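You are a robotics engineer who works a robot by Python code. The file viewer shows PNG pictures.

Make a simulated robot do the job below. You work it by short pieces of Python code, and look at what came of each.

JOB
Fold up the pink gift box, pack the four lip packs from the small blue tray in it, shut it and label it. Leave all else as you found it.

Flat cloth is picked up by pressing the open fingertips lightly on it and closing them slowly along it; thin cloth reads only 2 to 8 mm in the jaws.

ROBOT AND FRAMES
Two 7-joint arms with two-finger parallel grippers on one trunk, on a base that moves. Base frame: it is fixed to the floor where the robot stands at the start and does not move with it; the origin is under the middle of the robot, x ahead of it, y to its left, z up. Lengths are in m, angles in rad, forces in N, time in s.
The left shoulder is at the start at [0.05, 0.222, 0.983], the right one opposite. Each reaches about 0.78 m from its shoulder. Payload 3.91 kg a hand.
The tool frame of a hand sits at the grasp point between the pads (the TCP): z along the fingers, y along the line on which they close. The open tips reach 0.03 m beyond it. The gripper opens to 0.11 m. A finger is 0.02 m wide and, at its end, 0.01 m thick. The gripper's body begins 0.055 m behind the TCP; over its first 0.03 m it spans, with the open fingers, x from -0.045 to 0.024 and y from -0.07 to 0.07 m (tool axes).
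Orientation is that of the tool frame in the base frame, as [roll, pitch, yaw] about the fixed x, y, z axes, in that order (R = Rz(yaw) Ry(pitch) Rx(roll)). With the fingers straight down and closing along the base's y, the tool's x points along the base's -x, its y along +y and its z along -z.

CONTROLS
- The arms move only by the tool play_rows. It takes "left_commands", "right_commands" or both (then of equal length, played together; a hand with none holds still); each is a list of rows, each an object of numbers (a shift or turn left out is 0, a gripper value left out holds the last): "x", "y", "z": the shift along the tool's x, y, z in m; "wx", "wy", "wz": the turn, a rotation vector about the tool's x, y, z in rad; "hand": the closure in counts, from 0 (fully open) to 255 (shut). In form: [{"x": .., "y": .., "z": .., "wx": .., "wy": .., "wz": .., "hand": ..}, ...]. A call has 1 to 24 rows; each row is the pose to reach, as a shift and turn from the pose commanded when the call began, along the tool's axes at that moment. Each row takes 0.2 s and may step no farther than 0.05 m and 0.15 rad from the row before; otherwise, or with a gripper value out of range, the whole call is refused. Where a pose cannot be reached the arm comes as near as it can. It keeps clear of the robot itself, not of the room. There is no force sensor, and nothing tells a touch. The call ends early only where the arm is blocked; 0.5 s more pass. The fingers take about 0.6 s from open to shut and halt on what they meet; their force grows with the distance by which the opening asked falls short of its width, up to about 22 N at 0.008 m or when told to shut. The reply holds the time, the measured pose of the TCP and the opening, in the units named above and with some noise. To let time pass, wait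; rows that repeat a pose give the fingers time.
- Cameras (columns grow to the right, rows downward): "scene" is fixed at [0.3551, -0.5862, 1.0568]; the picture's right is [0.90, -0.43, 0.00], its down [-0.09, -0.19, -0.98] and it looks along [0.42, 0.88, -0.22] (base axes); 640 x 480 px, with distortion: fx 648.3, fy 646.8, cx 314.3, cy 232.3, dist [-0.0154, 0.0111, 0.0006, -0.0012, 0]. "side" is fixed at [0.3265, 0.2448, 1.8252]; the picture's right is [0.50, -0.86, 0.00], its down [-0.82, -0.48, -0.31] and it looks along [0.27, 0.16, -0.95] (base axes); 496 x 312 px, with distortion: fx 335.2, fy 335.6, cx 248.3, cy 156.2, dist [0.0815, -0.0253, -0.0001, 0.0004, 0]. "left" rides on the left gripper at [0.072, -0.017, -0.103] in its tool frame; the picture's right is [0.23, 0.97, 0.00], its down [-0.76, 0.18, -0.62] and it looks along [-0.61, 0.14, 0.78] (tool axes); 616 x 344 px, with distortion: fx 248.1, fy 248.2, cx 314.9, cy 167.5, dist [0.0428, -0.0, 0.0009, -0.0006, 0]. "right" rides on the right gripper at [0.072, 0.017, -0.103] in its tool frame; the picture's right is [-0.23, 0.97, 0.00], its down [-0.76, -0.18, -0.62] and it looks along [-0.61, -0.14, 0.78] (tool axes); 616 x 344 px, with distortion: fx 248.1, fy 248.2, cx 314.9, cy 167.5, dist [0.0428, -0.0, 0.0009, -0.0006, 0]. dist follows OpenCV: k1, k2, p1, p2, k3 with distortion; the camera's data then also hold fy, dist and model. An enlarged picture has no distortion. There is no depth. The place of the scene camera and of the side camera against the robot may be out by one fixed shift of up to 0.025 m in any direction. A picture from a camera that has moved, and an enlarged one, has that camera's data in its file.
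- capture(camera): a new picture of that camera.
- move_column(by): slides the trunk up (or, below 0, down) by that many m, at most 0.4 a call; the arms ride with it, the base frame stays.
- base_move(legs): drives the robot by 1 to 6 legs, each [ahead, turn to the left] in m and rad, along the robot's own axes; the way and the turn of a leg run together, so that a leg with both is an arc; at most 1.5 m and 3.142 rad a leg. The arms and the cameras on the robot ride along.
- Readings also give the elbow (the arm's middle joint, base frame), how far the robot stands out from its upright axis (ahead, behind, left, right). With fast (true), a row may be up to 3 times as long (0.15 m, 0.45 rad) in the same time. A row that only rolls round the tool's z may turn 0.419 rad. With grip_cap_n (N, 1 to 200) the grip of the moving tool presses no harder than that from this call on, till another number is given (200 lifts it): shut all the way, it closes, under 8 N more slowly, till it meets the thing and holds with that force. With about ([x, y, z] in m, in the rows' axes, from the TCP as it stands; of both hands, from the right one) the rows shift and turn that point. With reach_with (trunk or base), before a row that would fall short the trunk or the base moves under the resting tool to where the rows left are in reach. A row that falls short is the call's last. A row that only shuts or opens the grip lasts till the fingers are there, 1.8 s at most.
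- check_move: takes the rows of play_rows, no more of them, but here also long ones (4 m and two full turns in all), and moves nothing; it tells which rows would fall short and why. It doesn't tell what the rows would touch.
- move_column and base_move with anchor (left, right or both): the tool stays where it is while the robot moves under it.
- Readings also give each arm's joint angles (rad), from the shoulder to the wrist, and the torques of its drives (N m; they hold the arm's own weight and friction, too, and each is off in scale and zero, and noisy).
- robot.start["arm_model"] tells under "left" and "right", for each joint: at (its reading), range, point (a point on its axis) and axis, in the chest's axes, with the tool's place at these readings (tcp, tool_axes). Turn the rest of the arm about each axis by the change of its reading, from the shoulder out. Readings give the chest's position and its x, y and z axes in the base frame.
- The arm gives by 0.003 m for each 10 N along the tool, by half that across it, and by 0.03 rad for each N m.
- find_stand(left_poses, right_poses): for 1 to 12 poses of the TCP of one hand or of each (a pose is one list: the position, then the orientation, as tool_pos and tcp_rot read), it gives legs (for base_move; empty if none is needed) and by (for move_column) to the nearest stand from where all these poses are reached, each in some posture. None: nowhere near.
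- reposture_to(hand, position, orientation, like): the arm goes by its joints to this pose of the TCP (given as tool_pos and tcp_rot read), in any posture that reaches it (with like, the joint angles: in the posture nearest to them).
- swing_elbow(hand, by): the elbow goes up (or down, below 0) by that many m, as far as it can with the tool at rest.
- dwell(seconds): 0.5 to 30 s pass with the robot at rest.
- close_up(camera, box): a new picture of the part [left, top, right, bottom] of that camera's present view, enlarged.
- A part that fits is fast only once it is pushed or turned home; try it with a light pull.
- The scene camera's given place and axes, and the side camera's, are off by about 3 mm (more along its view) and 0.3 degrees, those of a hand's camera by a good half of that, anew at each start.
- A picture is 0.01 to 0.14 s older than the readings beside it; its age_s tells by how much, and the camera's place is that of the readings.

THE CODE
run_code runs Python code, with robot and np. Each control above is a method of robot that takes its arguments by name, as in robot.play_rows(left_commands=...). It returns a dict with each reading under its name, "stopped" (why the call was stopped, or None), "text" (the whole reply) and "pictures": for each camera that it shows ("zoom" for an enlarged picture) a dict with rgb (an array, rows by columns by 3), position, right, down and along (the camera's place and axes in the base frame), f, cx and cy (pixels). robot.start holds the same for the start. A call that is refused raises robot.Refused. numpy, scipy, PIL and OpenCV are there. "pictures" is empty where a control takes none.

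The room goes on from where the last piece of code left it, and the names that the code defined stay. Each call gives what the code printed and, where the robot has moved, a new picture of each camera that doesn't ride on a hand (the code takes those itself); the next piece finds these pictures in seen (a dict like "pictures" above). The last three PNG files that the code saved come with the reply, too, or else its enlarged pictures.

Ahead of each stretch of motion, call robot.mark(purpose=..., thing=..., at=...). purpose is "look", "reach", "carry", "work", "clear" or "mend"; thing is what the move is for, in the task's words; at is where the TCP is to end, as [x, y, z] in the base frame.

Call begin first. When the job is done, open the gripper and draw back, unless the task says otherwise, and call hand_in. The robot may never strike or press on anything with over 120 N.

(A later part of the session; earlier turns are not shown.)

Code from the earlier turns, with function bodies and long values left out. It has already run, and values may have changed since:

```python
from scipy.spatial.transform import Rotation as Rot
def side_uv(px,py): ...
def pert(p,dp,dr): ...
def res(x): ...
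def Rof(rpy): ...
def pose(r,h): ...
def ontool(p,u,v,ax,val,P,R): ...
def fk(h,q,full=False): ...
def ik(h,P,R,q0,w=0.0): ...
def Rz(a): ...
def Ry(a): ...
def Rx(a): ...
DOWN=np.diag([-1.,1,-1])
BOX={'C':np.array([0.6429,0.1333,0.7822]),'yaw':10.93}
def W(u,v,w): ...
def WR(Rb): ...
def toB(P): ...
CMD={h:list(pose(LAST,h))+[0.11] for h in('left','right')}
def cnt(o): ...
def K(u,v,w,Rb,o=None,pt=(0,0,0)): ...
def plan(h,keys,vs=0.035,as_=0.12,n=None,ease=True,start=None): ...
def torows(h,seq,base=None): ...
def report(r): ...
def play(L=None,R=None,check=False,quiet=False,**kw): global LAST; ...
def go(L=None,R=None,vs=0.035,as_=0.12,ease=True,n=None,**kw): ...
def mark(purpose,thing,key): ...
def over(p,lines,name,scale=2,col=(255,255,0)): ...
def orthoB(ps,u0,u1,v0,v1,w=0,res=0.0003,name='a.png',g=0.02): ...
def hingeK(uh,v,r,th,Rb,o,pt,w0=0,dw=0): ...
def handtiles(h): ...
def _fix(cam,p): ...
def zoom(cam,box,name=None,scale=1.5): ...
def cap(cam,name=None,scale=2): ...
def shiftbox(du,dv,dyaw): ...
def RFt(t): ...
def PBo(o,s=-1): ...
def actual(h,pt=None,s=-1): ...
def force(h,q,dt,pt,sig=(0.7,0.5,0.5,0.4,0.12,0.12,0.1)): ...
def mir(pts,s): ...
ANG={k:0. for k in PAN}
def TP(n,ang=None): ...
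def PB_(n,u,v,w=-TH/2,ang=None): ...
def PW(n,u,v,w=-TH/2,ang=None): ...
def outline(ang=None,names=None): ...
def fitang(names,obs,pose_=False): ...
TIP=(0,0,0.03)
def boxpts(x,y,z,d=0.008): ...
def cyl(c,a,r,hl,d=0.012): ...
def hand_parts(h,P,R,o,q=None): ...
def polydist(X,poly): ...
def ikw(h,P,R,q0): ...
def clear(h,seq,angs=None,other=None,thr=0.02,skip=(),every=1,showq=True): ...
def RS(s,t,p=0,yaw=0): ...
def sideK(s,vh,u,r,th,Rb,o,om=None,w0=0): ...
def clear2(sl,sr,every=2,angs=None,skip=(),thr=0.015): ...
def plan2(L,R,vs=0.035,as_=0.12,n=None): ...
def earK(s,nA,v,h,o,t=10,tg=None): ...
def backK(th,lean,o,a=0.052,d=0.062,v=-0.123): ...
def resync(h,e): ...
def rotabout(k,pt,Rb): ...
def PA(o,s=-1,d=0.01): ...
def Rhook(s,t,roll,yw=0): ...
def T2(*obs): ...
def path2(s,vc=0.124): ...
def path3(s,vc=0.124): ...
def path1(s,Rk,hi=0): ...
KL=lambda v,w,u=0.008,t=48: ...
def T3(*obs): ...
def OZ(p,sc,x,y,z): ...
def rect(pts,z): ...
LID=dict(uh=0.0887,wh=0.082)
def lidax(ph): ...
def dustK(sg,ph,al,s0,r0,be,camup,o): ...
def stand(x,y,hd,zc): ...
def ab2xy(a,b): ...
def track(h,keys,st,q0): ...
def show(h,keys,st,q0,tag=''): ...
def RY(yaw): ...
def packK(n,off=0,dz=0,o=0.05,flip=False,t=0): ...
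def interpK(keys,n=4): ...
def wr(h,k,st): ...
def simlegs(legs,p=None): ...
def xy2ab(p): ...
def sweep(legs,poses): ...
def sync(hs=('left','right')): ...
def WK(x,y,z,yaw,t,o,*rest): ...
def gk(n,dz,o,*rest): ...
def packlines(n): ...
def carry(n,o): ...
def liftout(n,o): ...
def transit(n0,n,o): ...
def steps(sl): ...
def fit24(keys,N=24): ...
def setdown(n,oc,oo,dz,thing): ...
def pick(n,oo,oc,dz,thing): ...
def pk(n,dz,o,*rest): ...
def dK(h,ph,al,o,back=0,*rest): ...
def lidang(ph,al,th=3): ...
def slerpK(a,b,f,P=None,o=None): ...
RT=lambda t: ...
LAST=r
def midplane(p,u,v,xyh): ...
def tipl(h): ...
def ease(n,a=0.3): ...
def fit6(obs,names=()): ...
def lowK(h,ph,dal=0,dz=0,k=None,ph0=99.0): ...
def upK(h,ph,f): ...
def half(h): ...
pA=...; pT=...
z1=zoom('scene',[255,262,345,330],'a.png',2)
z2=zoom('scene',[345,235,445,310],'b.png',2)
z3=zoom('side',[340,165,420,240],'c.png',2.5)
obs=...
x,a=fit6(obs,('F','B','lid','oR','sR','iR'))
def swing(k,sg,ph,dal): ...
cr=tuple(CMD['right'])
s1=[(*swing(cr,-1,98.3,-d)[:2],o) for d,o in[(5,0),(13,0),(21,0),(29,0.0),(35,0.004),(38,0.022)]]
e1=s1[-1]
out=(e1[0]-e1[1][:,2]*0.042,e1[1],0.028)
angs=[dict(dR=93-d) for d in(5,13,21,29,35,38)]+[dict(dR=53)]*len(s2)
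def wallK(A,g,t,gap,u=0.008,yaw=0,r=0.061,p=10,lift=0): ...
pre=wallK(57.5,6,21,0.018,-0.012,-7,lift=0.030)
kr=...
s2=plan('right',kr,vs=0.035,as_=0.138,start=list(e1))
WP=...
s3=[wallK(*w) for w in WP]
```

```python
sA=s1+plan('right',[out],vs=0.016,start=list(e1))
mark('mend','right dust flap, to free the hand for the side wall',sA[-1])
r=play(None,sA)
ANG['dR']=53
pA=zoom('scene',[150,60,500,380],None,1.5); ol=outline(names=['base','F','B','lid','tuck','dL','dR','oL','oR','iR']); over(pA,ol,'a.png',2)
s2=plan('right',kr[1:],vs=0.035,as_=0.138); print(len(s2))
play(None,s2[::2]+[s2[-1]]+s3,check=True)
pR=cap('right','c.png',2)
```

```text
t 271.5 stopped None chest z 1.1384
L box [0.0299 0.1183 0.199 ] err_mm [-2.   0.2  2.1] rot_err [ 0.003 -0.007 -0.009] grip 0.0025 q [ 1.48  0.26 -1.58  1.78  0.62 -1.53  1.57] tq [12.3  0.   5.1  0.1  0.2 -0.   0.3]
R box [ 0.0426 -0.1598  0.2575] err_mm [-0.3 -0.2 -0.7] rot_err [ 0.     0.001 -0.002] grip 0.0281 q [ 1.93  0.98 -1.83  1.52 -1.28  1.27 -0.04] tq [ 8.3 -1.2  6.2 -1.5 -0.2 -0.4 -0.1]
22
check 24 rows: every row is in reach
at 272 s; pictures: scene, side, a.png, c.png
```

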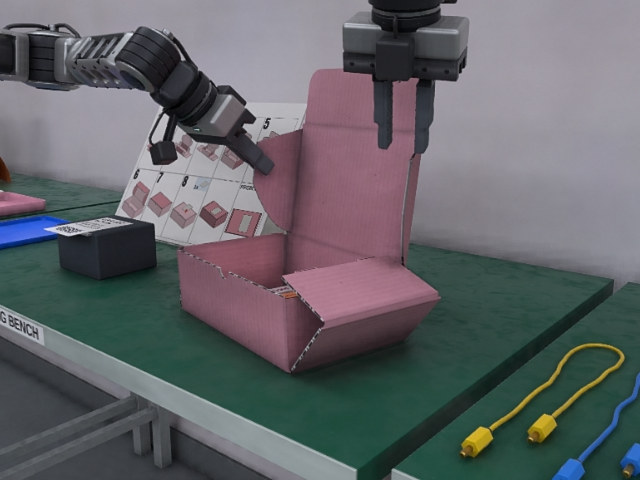

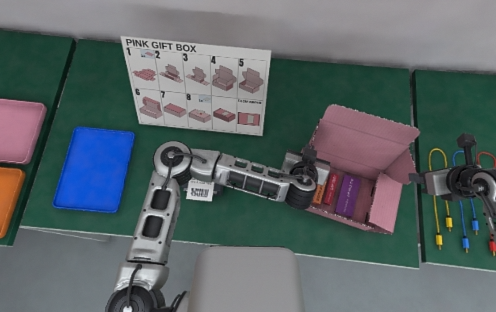

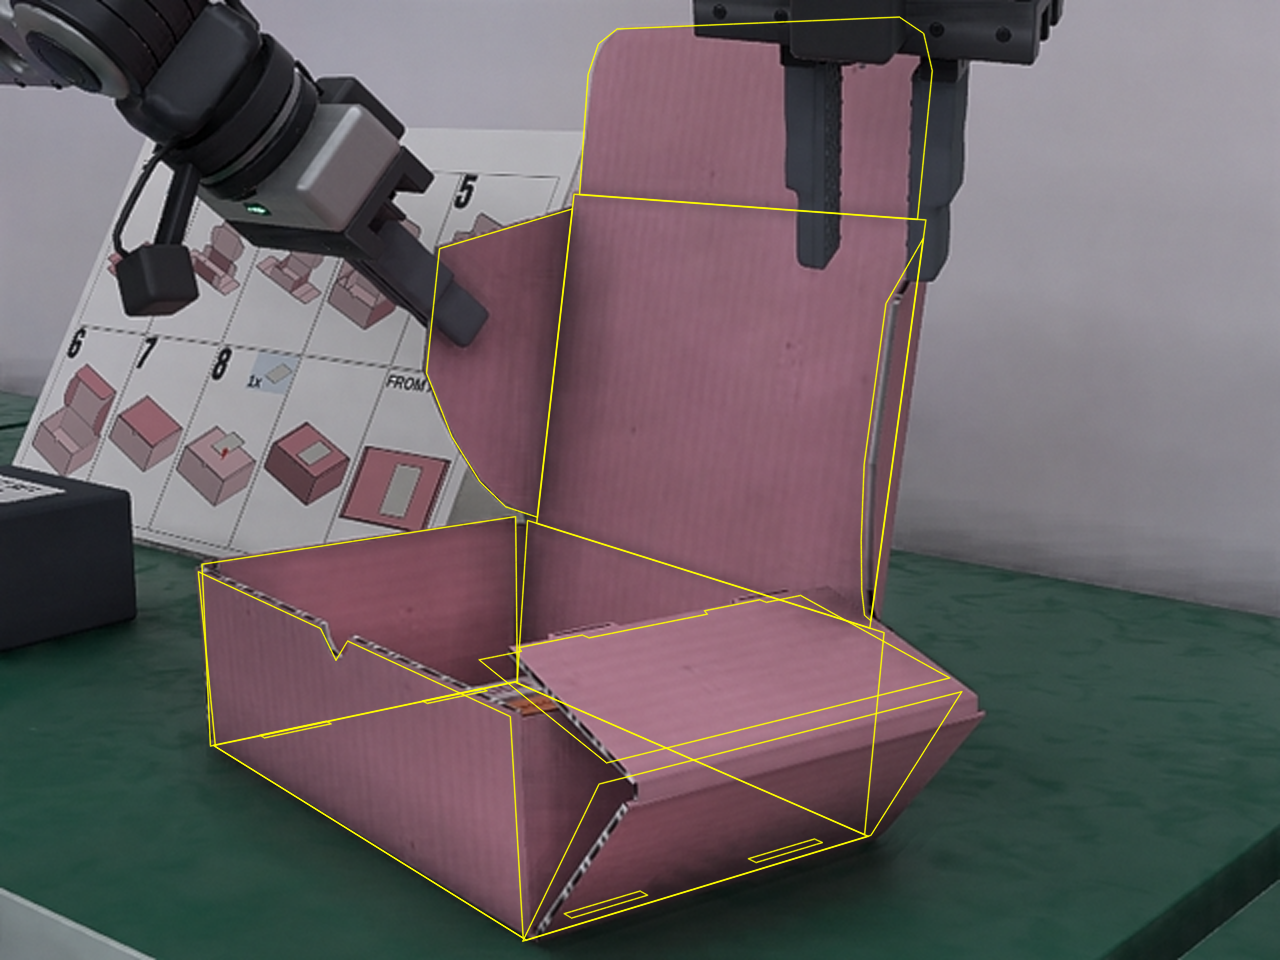

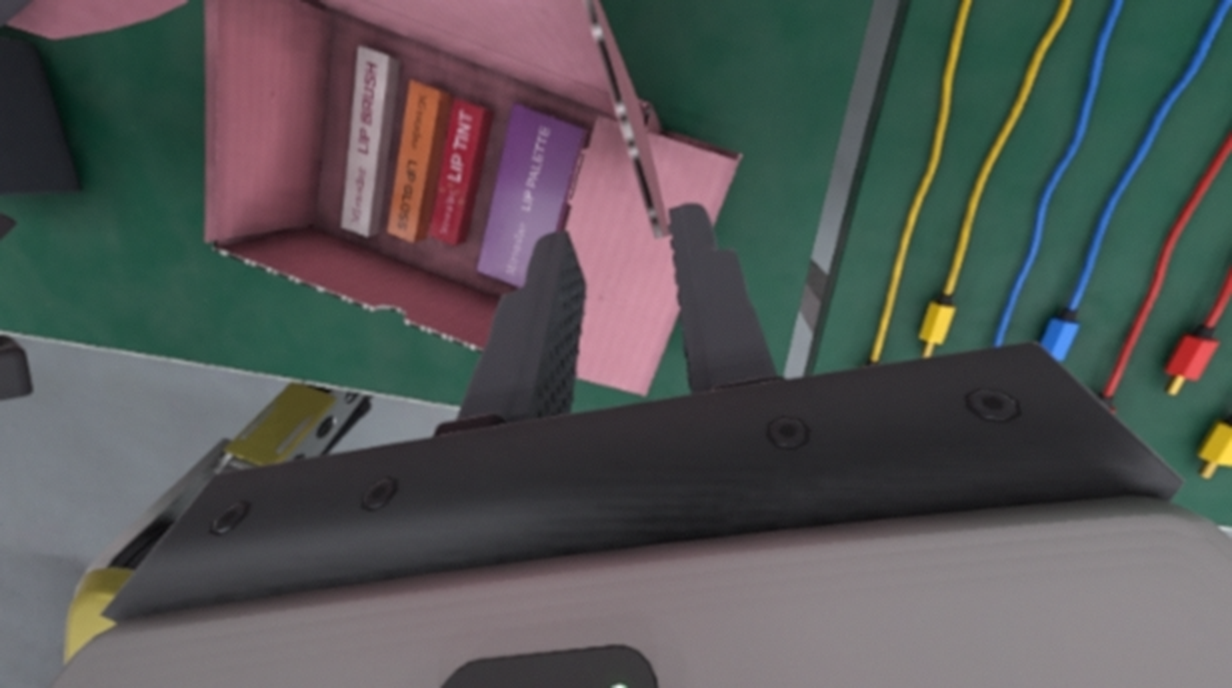

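```python
pT=zoom('side',[340,165,420,240],'c.png',2.5)
ANG.update(oR=48,sR=50,iR=60)
obs=[(pA,2,201,566,'F',-0.1635,0.125),(pA,2,519,711,'F',-0.1635,-0.125),(pA,2,208,741,'base',-0.0815,0.127),(pA,2,534,936,'base',-0.0815,-0.127),(pA,2,882,836,'oR',0.083,-0.127),(pA,2,575,194,'lid',0.324,0.117),
 (pA,2,982,714,'oR',0.083,-0.2115),(pA,2,628,803,'oR',-0.083,-0.2115),(pA,2,634,786,'iR',-0.0785,-0.2175),(pA,2,512,650,'iR',-0.076,-0.299),(pA,2,830,589,'iR',0.076,-0.299),(pA,2,895,298,'dR',0.291,-0.191),(pA,2,440,246,'dL',0.291,0.191),
 (pR,2,598,119,'iR',0.076,-0.299),(pR,2,737,160,'iR',0.0785,-0.2175),(pR,2,645,393,'iR',-0.0785,-0.2175),(pR,2,209,242,'oL',-0.083,0.2115)]
x,a=fit6(obs,('F','oR','sR','iR','dR'))
print('wall',[PB_(n,0,v,ang=a).round(4) for n,v in[('oR',-0.2115),('iR',-0.2175),('iR',-0.299)]])
```

```text
du dv dw mm [ 4.   3.  -0.4] rot uvw deg [0.07 0.45 0.76] {'F': np.float64(86.3), 'oR': np.float64(49.9), 'sR': np.float64(34.9), 'iR': np.float64(76.4), 'dR': np.float64(53.1)} res mm [-0.2  1.3  0.5  0.2  3.4  0.4  1.  -1.1 -3.6 -1.9  0.4  0.6  0.6 -1.1  0.5  0.8  3.2 -0.5  0.4  0.2  0.  -0.3 -0.3  2.3  1.4  1.  -0.5 -0.2 -2.
  3.3 -0.6 -0.1 -1.3  1.3]
wall [array([ 0.0069, -0.1785,  0.0627]), array([ 0.007 , -0.179 ,  0.0686]), array([ 0.0062, -0.1019,  0.0949])]
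at 272 s; pictures: c.png
```

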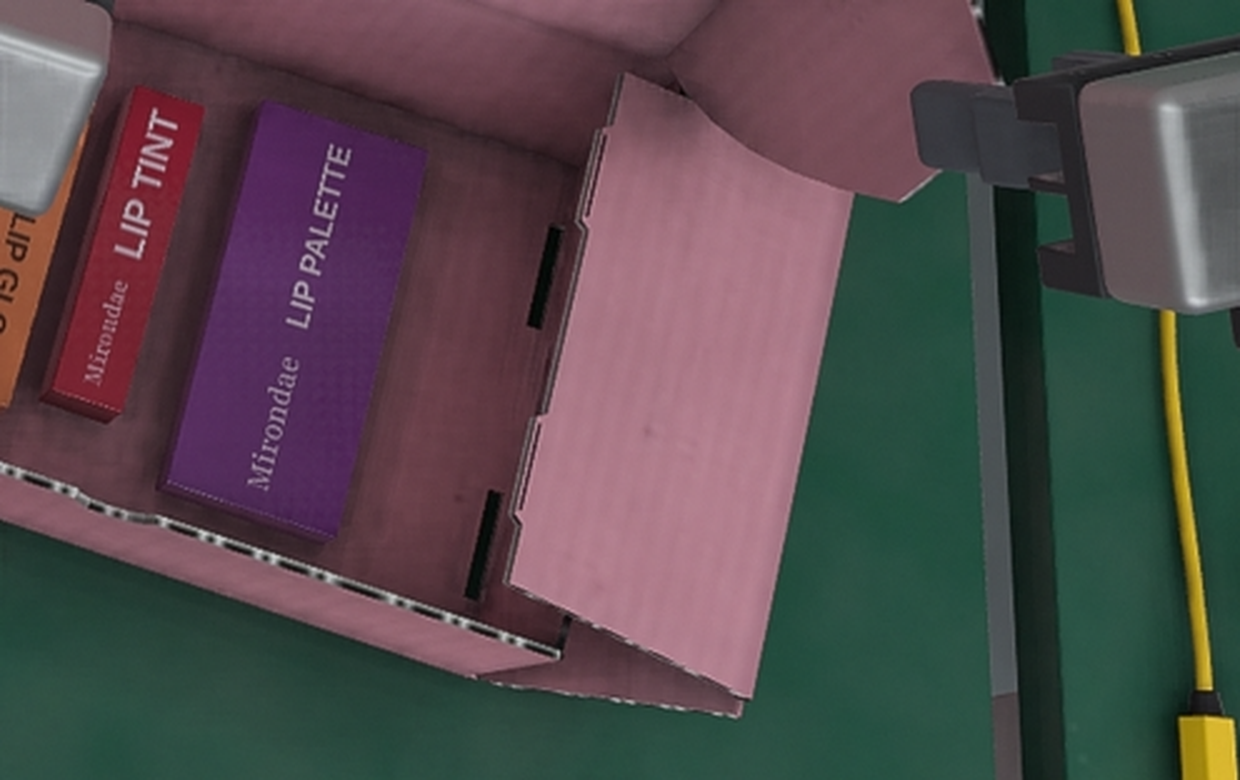

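```python
shiftbox(0.002,0.001,0.5); ANG.update(F=86.5,oR=49,sR=40,iR=72,dR=53)
pre=wallK(49,19,32,0.018,-0.012,-13,lift=0.016)
kr=[K(-0.005,-0.178,0.222,Ry(-18)@Rx(16)@Rz(-105)@DOWN,0.035,TIP),K(-0.02,-0.182,0.16,Ry(-14)@Rx(26)@Rz(-52)@DOWN,0.062,TIP),pre]
s2=plan('right',kr,vs=0.035,as_=0.138); print(len(s2))
WP=[(49,19,32,0.010,-0.012,-13),(52,15,30,0.002,-0.012,-12),(57,9.5,26,0.0,-0.012,-10),(63,3,21,0.0,-0.012,-8),(70,-5,15.5,0.0,-0.011,-5),(77,-14,10,0.0,-0.008,-3),(83,-23,5,0.0,-0.005,-1),(86,-32,2,0.002,-0.002),(87.5,-42,0,0.004,0.0),(88,-53,0,0.005,0.002),(89,-65,0,0.005,0.004),(90,-76,0,0.003,0.005),(90,-85,0,0.0,0.005)]
s3=[wallK(*w) for w in WP]
clear2([tuple(CMD['left'])],s2,every=3,skip=('dL',))
clear2([tuple(CMD['left'])],s2[::5]+s3,every=2,skip=('dL','oR','sR','iR','eFR','eBR'))
c=play(None,s2[::3]+[s2[-1]]+s3,check=True)
```

```text
21
0 [ 1.77 -1.53  1.57] [ 1.57  1.27 -0.12] 
3 [ 1.77 -1.53  1.57] [ 1.69  1.27 -0.4 ] 
6 [ 1.77 -1.53  1.57] [ 1.77  1.26 -0.75] 
9 [ 1.77 -1.53  1.57] [ 1.78  1.21 -1.2 ] 
12 [ 1.77 -1.53  1.57] [ 1.74  1.15 -1.73] 
15 [ 1.77 -1.53  1.57] [ 1.7   1.09 -2.16] 
18 [ 1.77 -1.53  1.57] [ 1.69  0.95 -2.52] 
20 [ 1.77 -1.53  1.57] [ 1.68  0.85 -2.75] 
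0 [ 1.77 -1.53  1.57] [ 1.57  1.27 -0.12] 
2 [ 1.77 -1.53  1.57] [ 1.77  1.19 -1.38] 
4 [ 1.77 -1.53  1.57] [ 1.68  0.85 -2.75] 
6 [ 1.77 -1.53  1.57] [ 1.71  0.83 -2.66] 
8 [ 1.77 -1.53  1.57] [ 1.76  0.92 -2.47] 
10 [ 1.77 -1.53  1.57] [ 1.77  1.04 -2.31] 
12 [ 1.77 -1.53  1.57] [ 1.74  1.1  -2.22] 
14 [ 1.77 -1.53  1.57] [ 1.7   1.09 -2.21] 
16 [ 1.77 -1.53  1.57] [ 1.67  1.07 -2.23] 
17 [ 1.77 -1.53  1.57] [ 1.67  1.06 -2.24] 
check 21 rows: every row is in reach
at 272 s; pictures: scene, side
```

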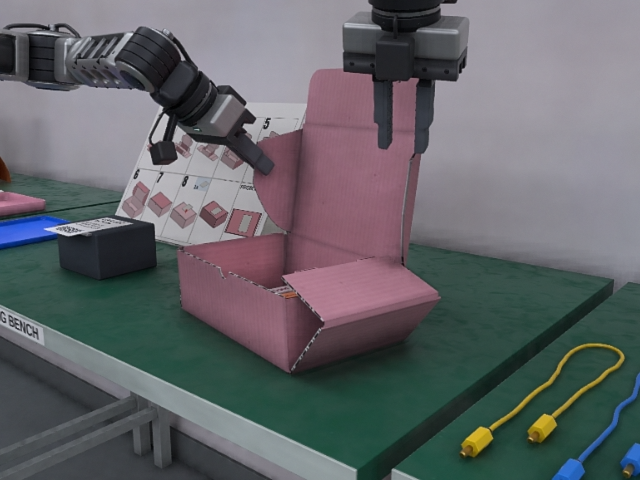

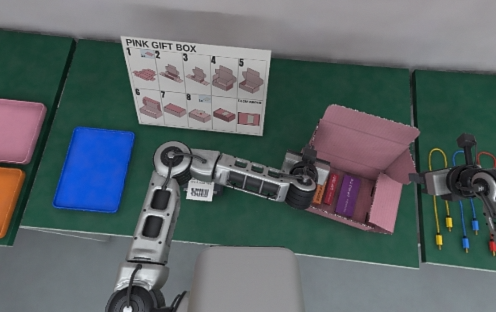

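```python
mark('mend','right side wall of the pink gift box',s2[-1])
r=play(None,s2)
pA=zoom('scene',[230,150,480,380],None,1.5); ol=outline(names=['base','F','B','dR','oR','iR']); over(pA,ol,'a.png',1.6)
pR=cap('right',None); over(pR,ol,'c.png',2)
```

```text
t 276.1 stopped None chest z 1.1376
L box [0.0288 0.117  0.1989] err_mm [-2.1  0.1  2. ] rot_err [ 0.003 -0.007 -0.008] grip 0.0025 q [ 1.48  0.26 -1.58  1.78  0.63 -1.53  1.57] tq [12.2 -0.4  5.  -0.   0.1  0.1  0.3]
R box [-0.021  -0.1831  0.1042] err_mm [-1.1 -1.5 -1.4] rot_err [ 0.002 -0.001 -0.001] grip 0.0841 q [ 1.49  1.25 -1.78  1.68 -1.18  0.86 -2.76] tq [ 6.5  2.9  6.4 -0.1  0.  -0.3 -0.1]
at 276 s; pictures: scene, side, a.png, c.png
```

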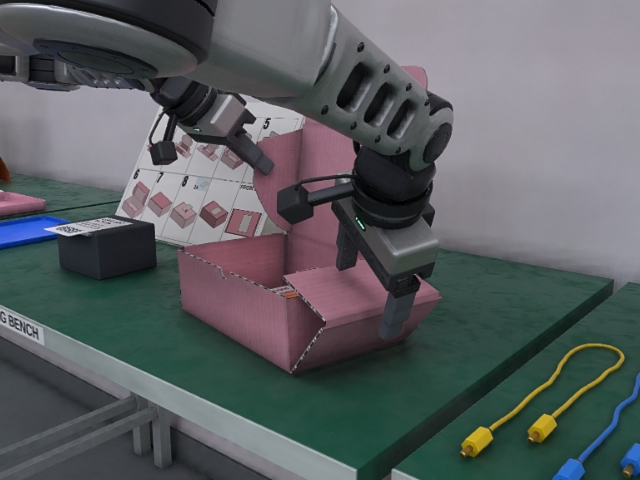

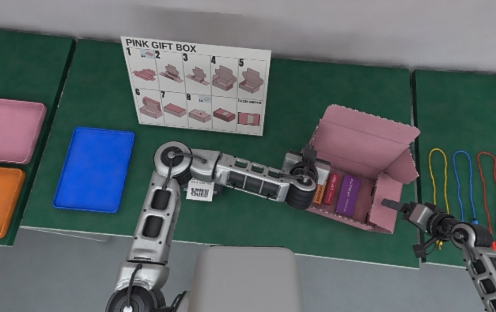

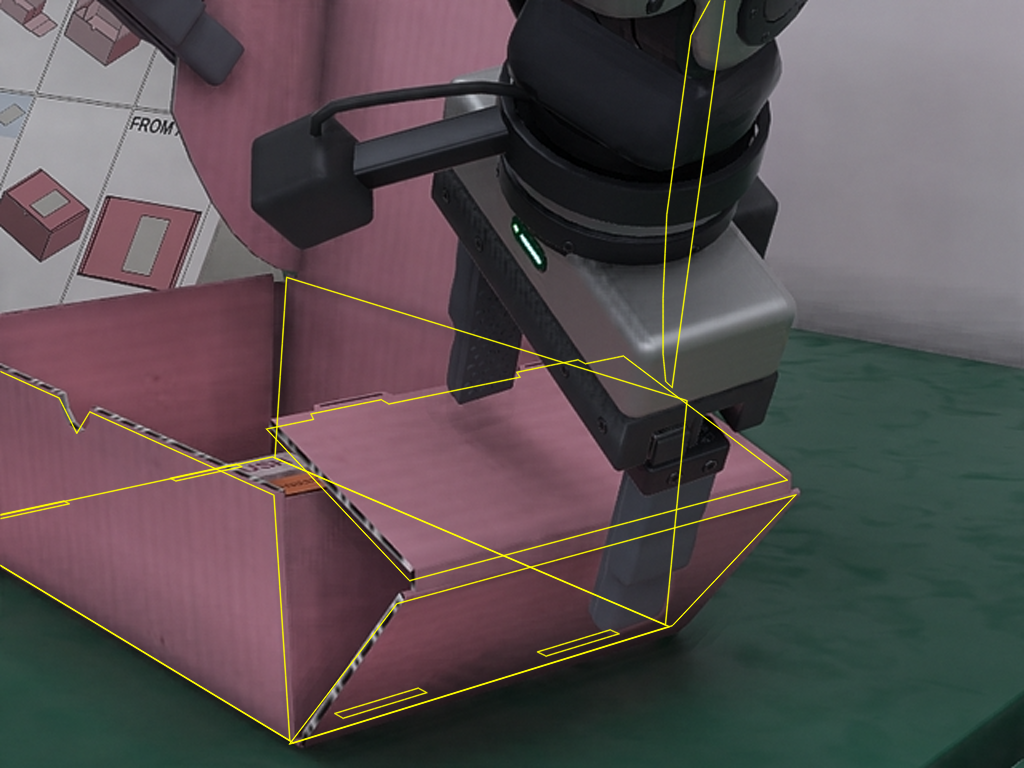

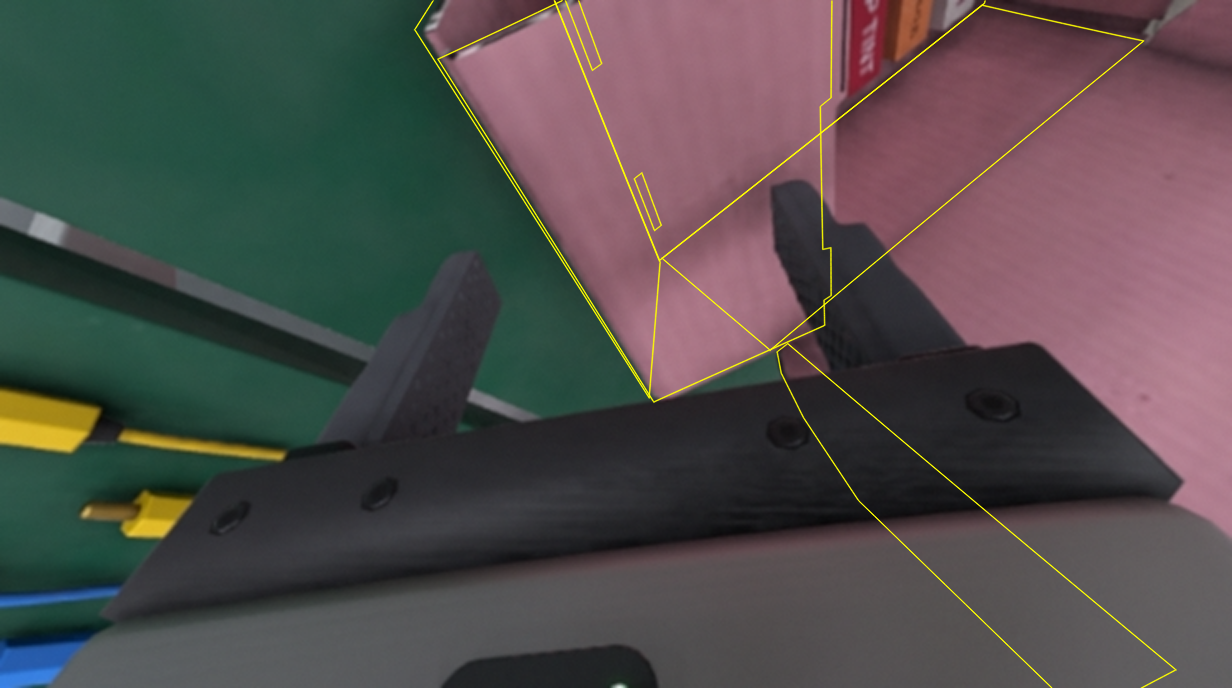

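```python
resync('right',[-1,-1,-1])
s=plan('right',s3[:9],vs=0.011,as_=0.075); print(len(s))
mark('mend','right side wall of the pink gift box',s[-1])
r=play(None,s)
ANG.update(oR=87.5,sR=58,iR=76)
pA=zoom('scene',[230,150,480,380],None,1.5); ol=outline(names=['base','F','B','dR','oR','iR']); over(pA,ol,'a.png',1.6)
pR=cap('right',None); over(pR,ol,'c.png',2); pL=cap('left','b.png',1.5)
```

```text
12
STOPPED time_s: 279.2
left_tool_pos: [0.6574, 0.2488, 0.9799]
left_tcp_rot: [-3.132, 0.855, -2.939]
left_grip_width: 0.0025
left_joint angles: [1.487, 0.253, -1.593, 1.782, 0.627, -1.524, 1.573]
left_joint torques: [12.26, 1.14, 4.87, -0.78, -0.61, -0.13, 0.23]
left_elbow: [0.4331, 0.4988, 1.1168]
right_tool_pos: [0.6645, 0.0221, 0.8849]
right_tcp_rot: [3.059, 0.153, -2.953]
right_grip_width: 0.0682
right_joint angles: [1.686, 0.88, -1.946, 1.735, -1.607, 1.115, -2.285]
right_joint torques: [6.1, 0.7, 3.97, -1.6, -0.49, 0.48, -0.4]
right_elbow: [0.4809, -0.2245, 1.1539]
right joints allow a turn about the tool's z of: [5.236, -0.698]
trunk travel left (down, up): [-0.382, 0.1]
robot x, y, heading: [0.1492, 0.1626, 0.187]
stands out: [0.545, 0.293, 0.326, 0.51]
chest position: [0.148, 0.16, 1.1385]
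chest axes: [[0.982, 0.189, 0.0016], [-0.189, 0.982, -0.0001], [-0.0016, -0.0002, 1.0]]
stopped in row 12 (right hand): the arm was blocked; the commanded pose is now the measured one
t 279.2 stopped stopped in row 12 (right hand): the arm was blocked; the commanded pose is now the measured one chest z 1.1385
L box [0.0282 0.117  0.1974] err_mm [-2.7  0.1  0.5] rot_err [ 0.005 -0.009 -0.011] grip 0.0025 q [ 1.49  0.25 -1.59  1.78  0.63 -1.52  1.57] tq [12.3  1.1  4.9 -0.8 -0.6 -0.1  0.2]
R box [-0.0083 -0.1068  0.1024] err_mm [-3.1  0.9 26.3] rot_err [0.082 0.021 0.009] grip 0.0682 q [ 1.69  0.88 -1.95  1.74 -1.61  1.12 -2.28] tq [ 6.1  0.7  4.  -1.6 -0.5  0.5 -0.4]
at 279 s; pictures: scene, side, a.png, c.png, b.png
```

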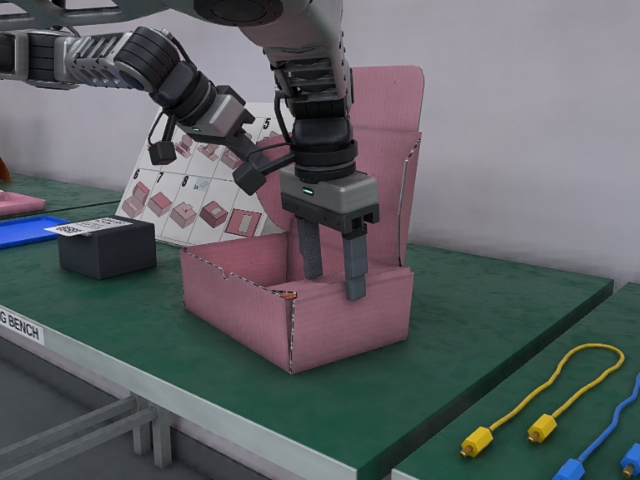

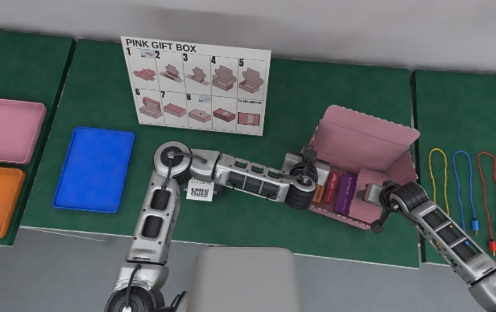

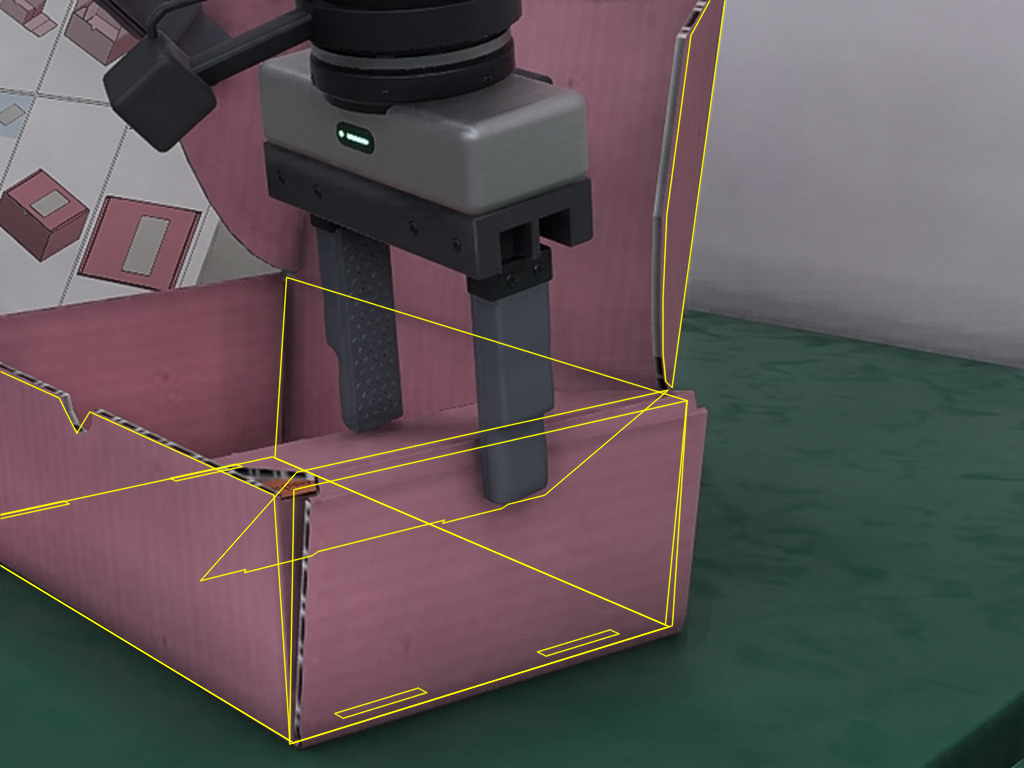

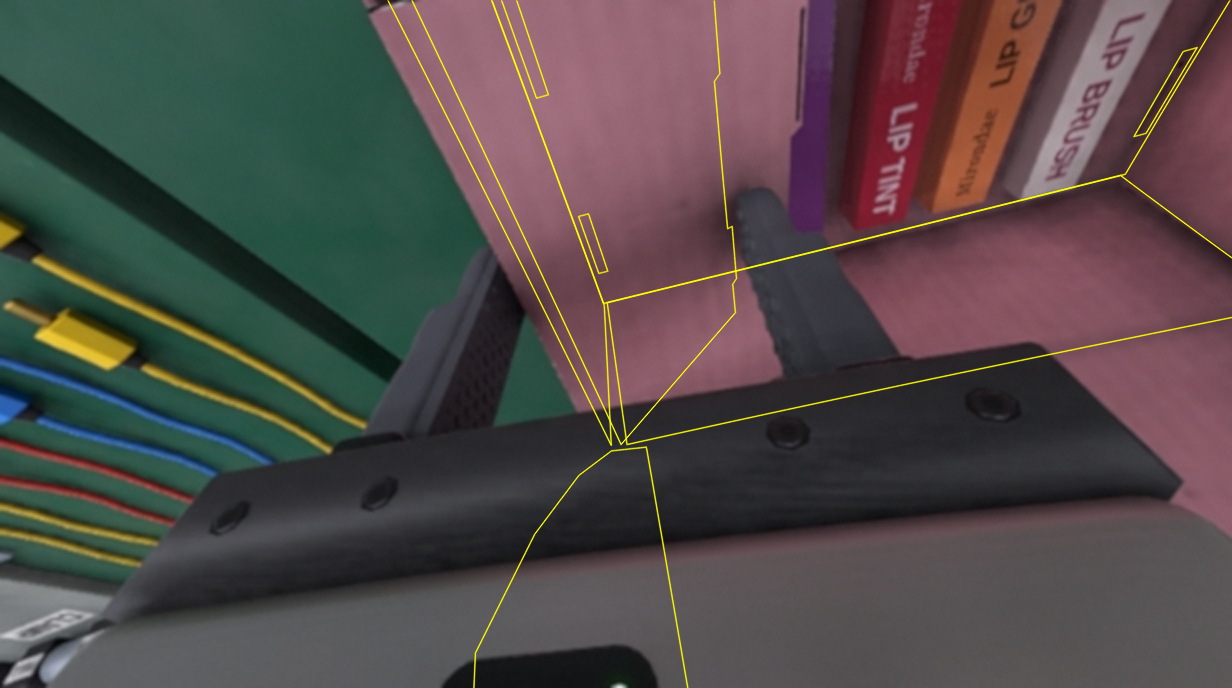

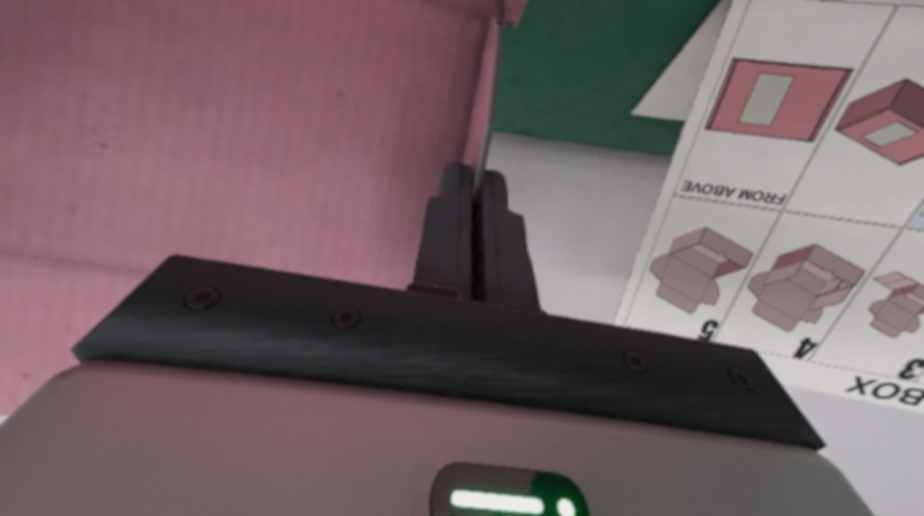

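```python
sync(('right',)); CMD['right'][2]=0.066
z1=zoom('side',[335,160,415,240],'a.png',2.5); z2=zoom('scene',[265,265,345,325],'b.png',2); z3=zoom('scene',[345,240,425,300],'c.png',2)
print(actual('right',PBo(LAST['right_grip_width'],1)),actual('right',PBo(LAST['right_grip_width'],-1)))
```

```text
[-0.004  -0.0704  0.0756] [-0.0035 -0.1383  0.0701]
at 279 s; pictures: a.png, b.png, c.png
```

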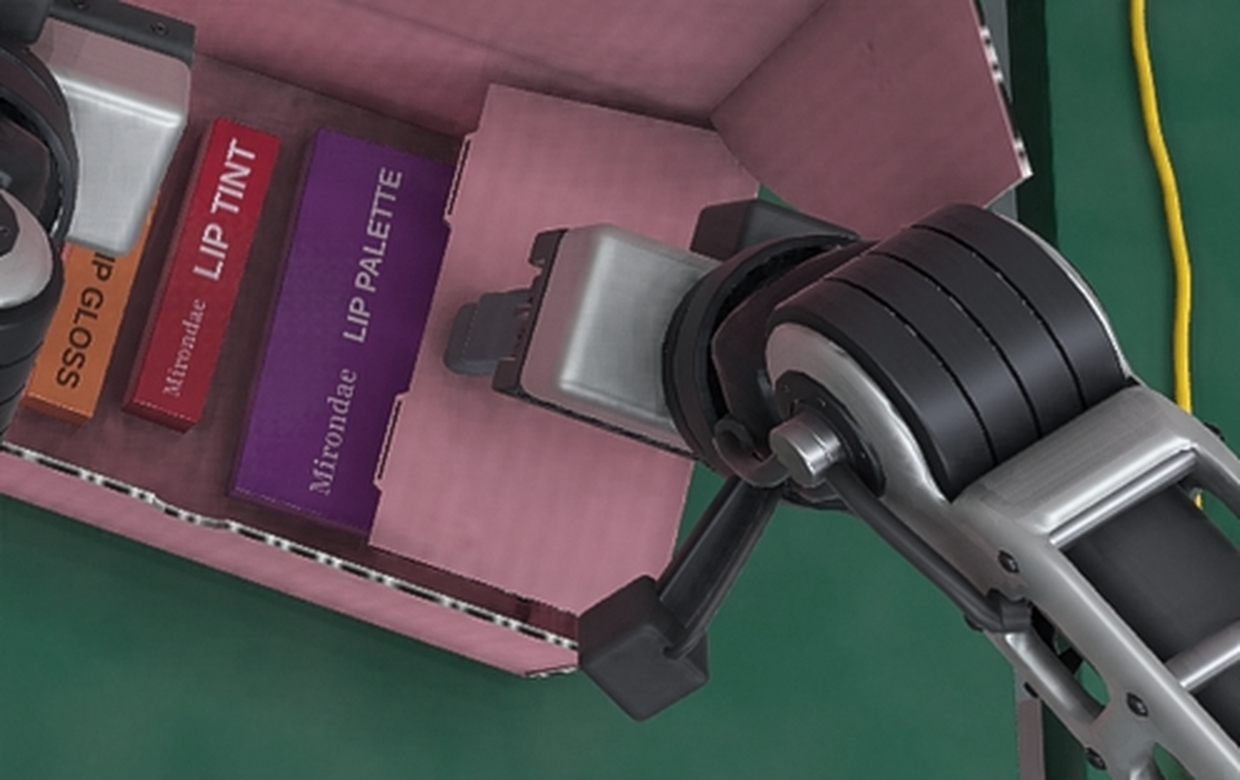

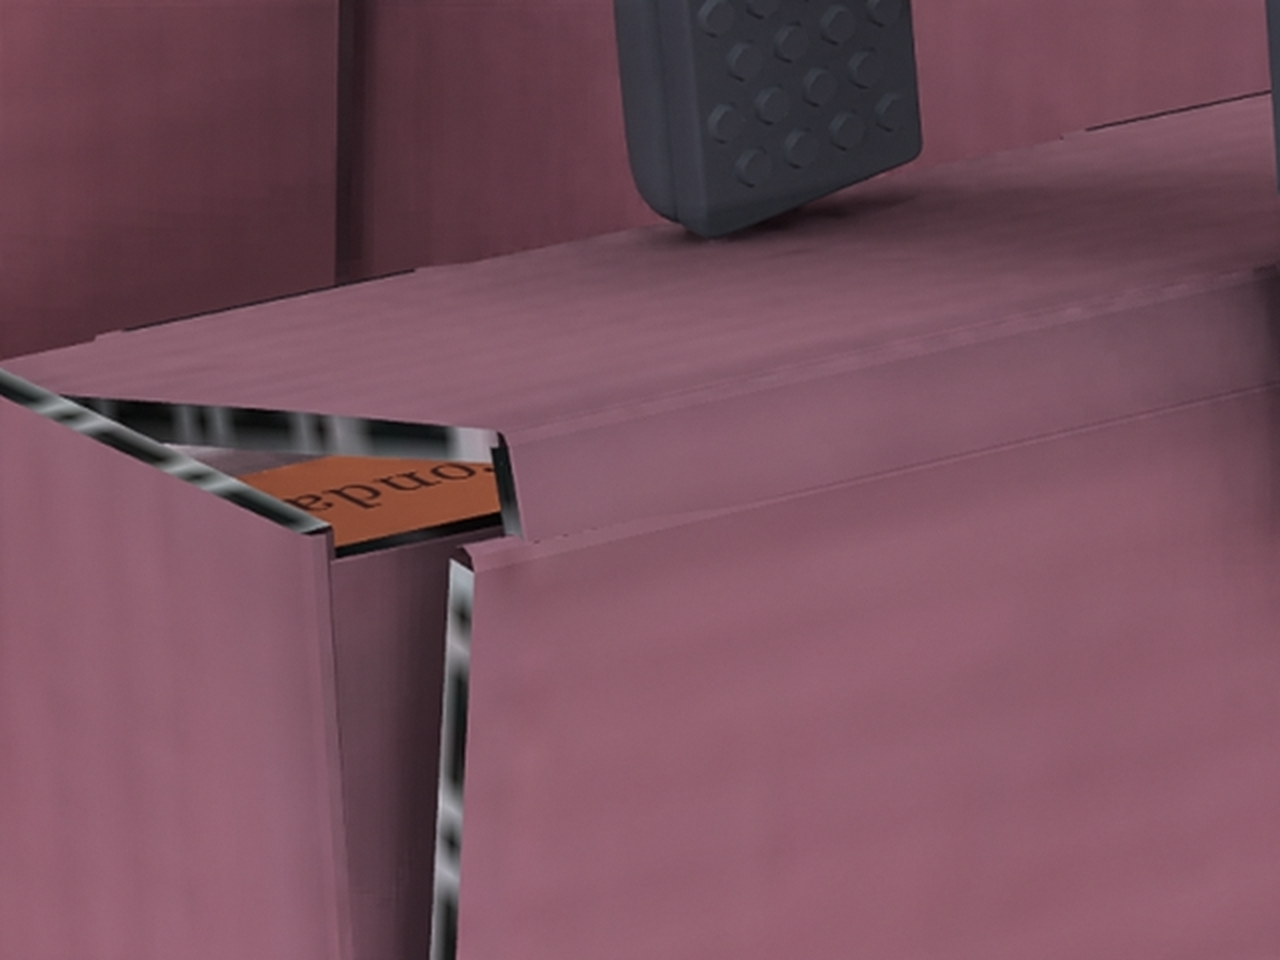

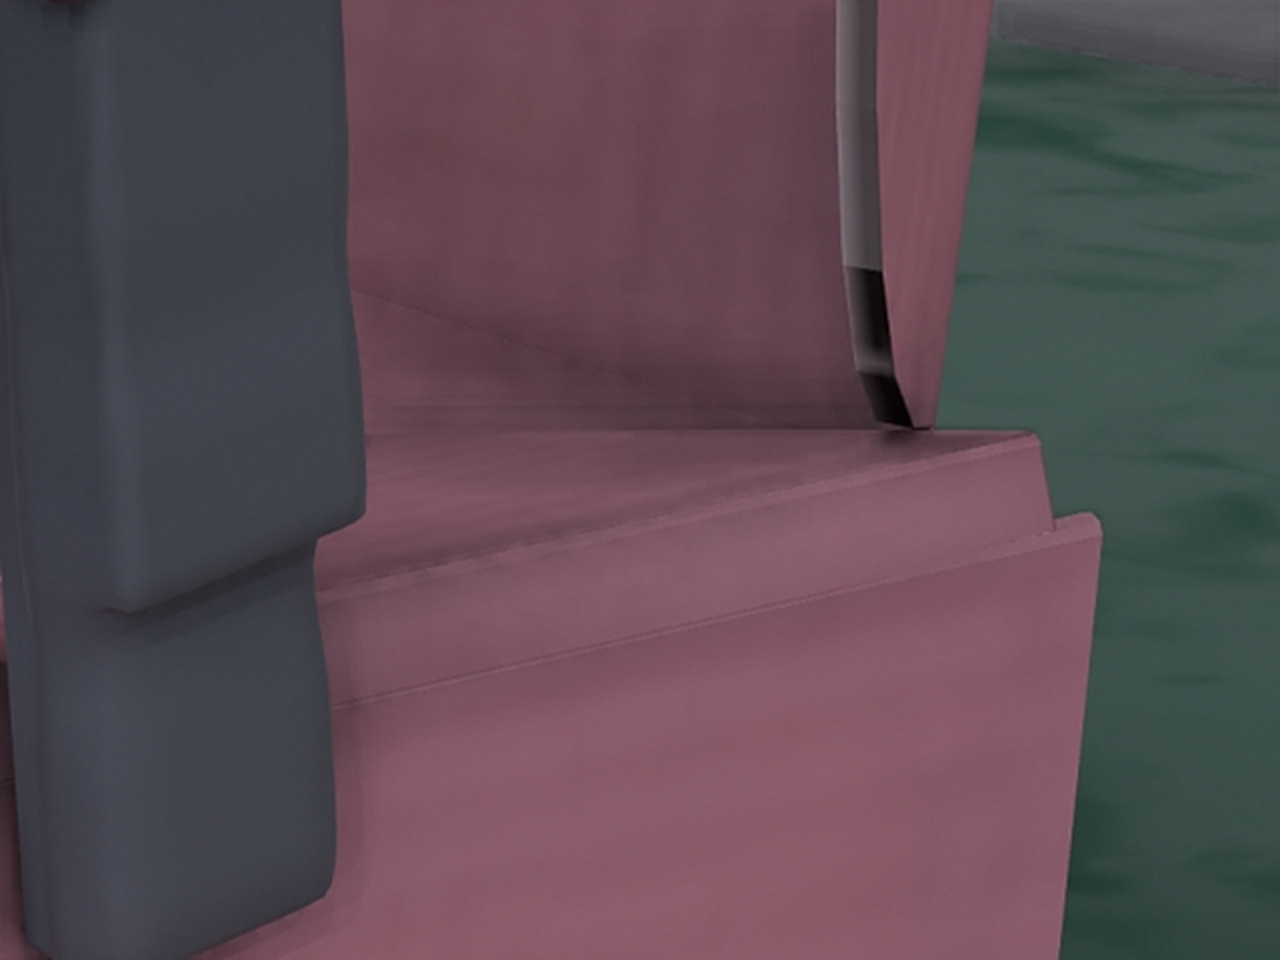

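```python
cr=tuple(CMD['right']); o=0.068
piv=actual('right',PBo(o,-1))
k1=(*rotabout(cr,piv,Rx(4))[:2],o); k2=(*rotabout(cr,piv,Rx(8))[:2],o)
sh=lambda k,dv,dw=0:(k[0]+Rz(BOX['yaw'])@np.array([0,dv,dw]),k[1],k[2])
CMD['right'][2]=o
s=[k1,k2,sh(k2,0.002),sh(k2,0.005),sh(k2,0.008)]
mark('mend','right side wall of the pink gift box',s[-1])
r=play(None,s)
z1=zoom('side',[335,160,415,240],'a.png',2.5); z2=zoom('scene',[260,240,430,380],'b.png',2); pR=cap('right','c.png',2)
print(actual('right',PBo(LAST['right_grip_width'],1)),actual('right',PBo(LAST['right_grip_width'],-1)))
```

```text
t 280.7 stopped None chest z 1.1395
L box [0.03   0.116  0.1971] err_mm [-0.9 -0.9  0.2] rot_err [ 0.006 -0.021 -0.009] grip 0.0025 q [ 1.48  0.26 -1.6   1.78  0.61 -1.52  1.57] tq [12.  -0.8  5.   0.7  0.6  0.1  0.2]
R box [-0.0077 -0.107   0.1043] err_mm [ 0.6 -3.4 -2.2] rot_err [-0.029 -0.007 -0.007] grip 0.0620 q [ 1.65  0.94 -1.91  1.73 -1.54  1.05 -2.35] tq [ 7.7 -1.8  6.5  0.8  0.1 -0.9 -0.1]
[-0.003  -0.0709  0.0812] [-0.0028 -0.1318  0.0693]
at 281 s; pictures: scene, side, a.png, b.png, c.png
```

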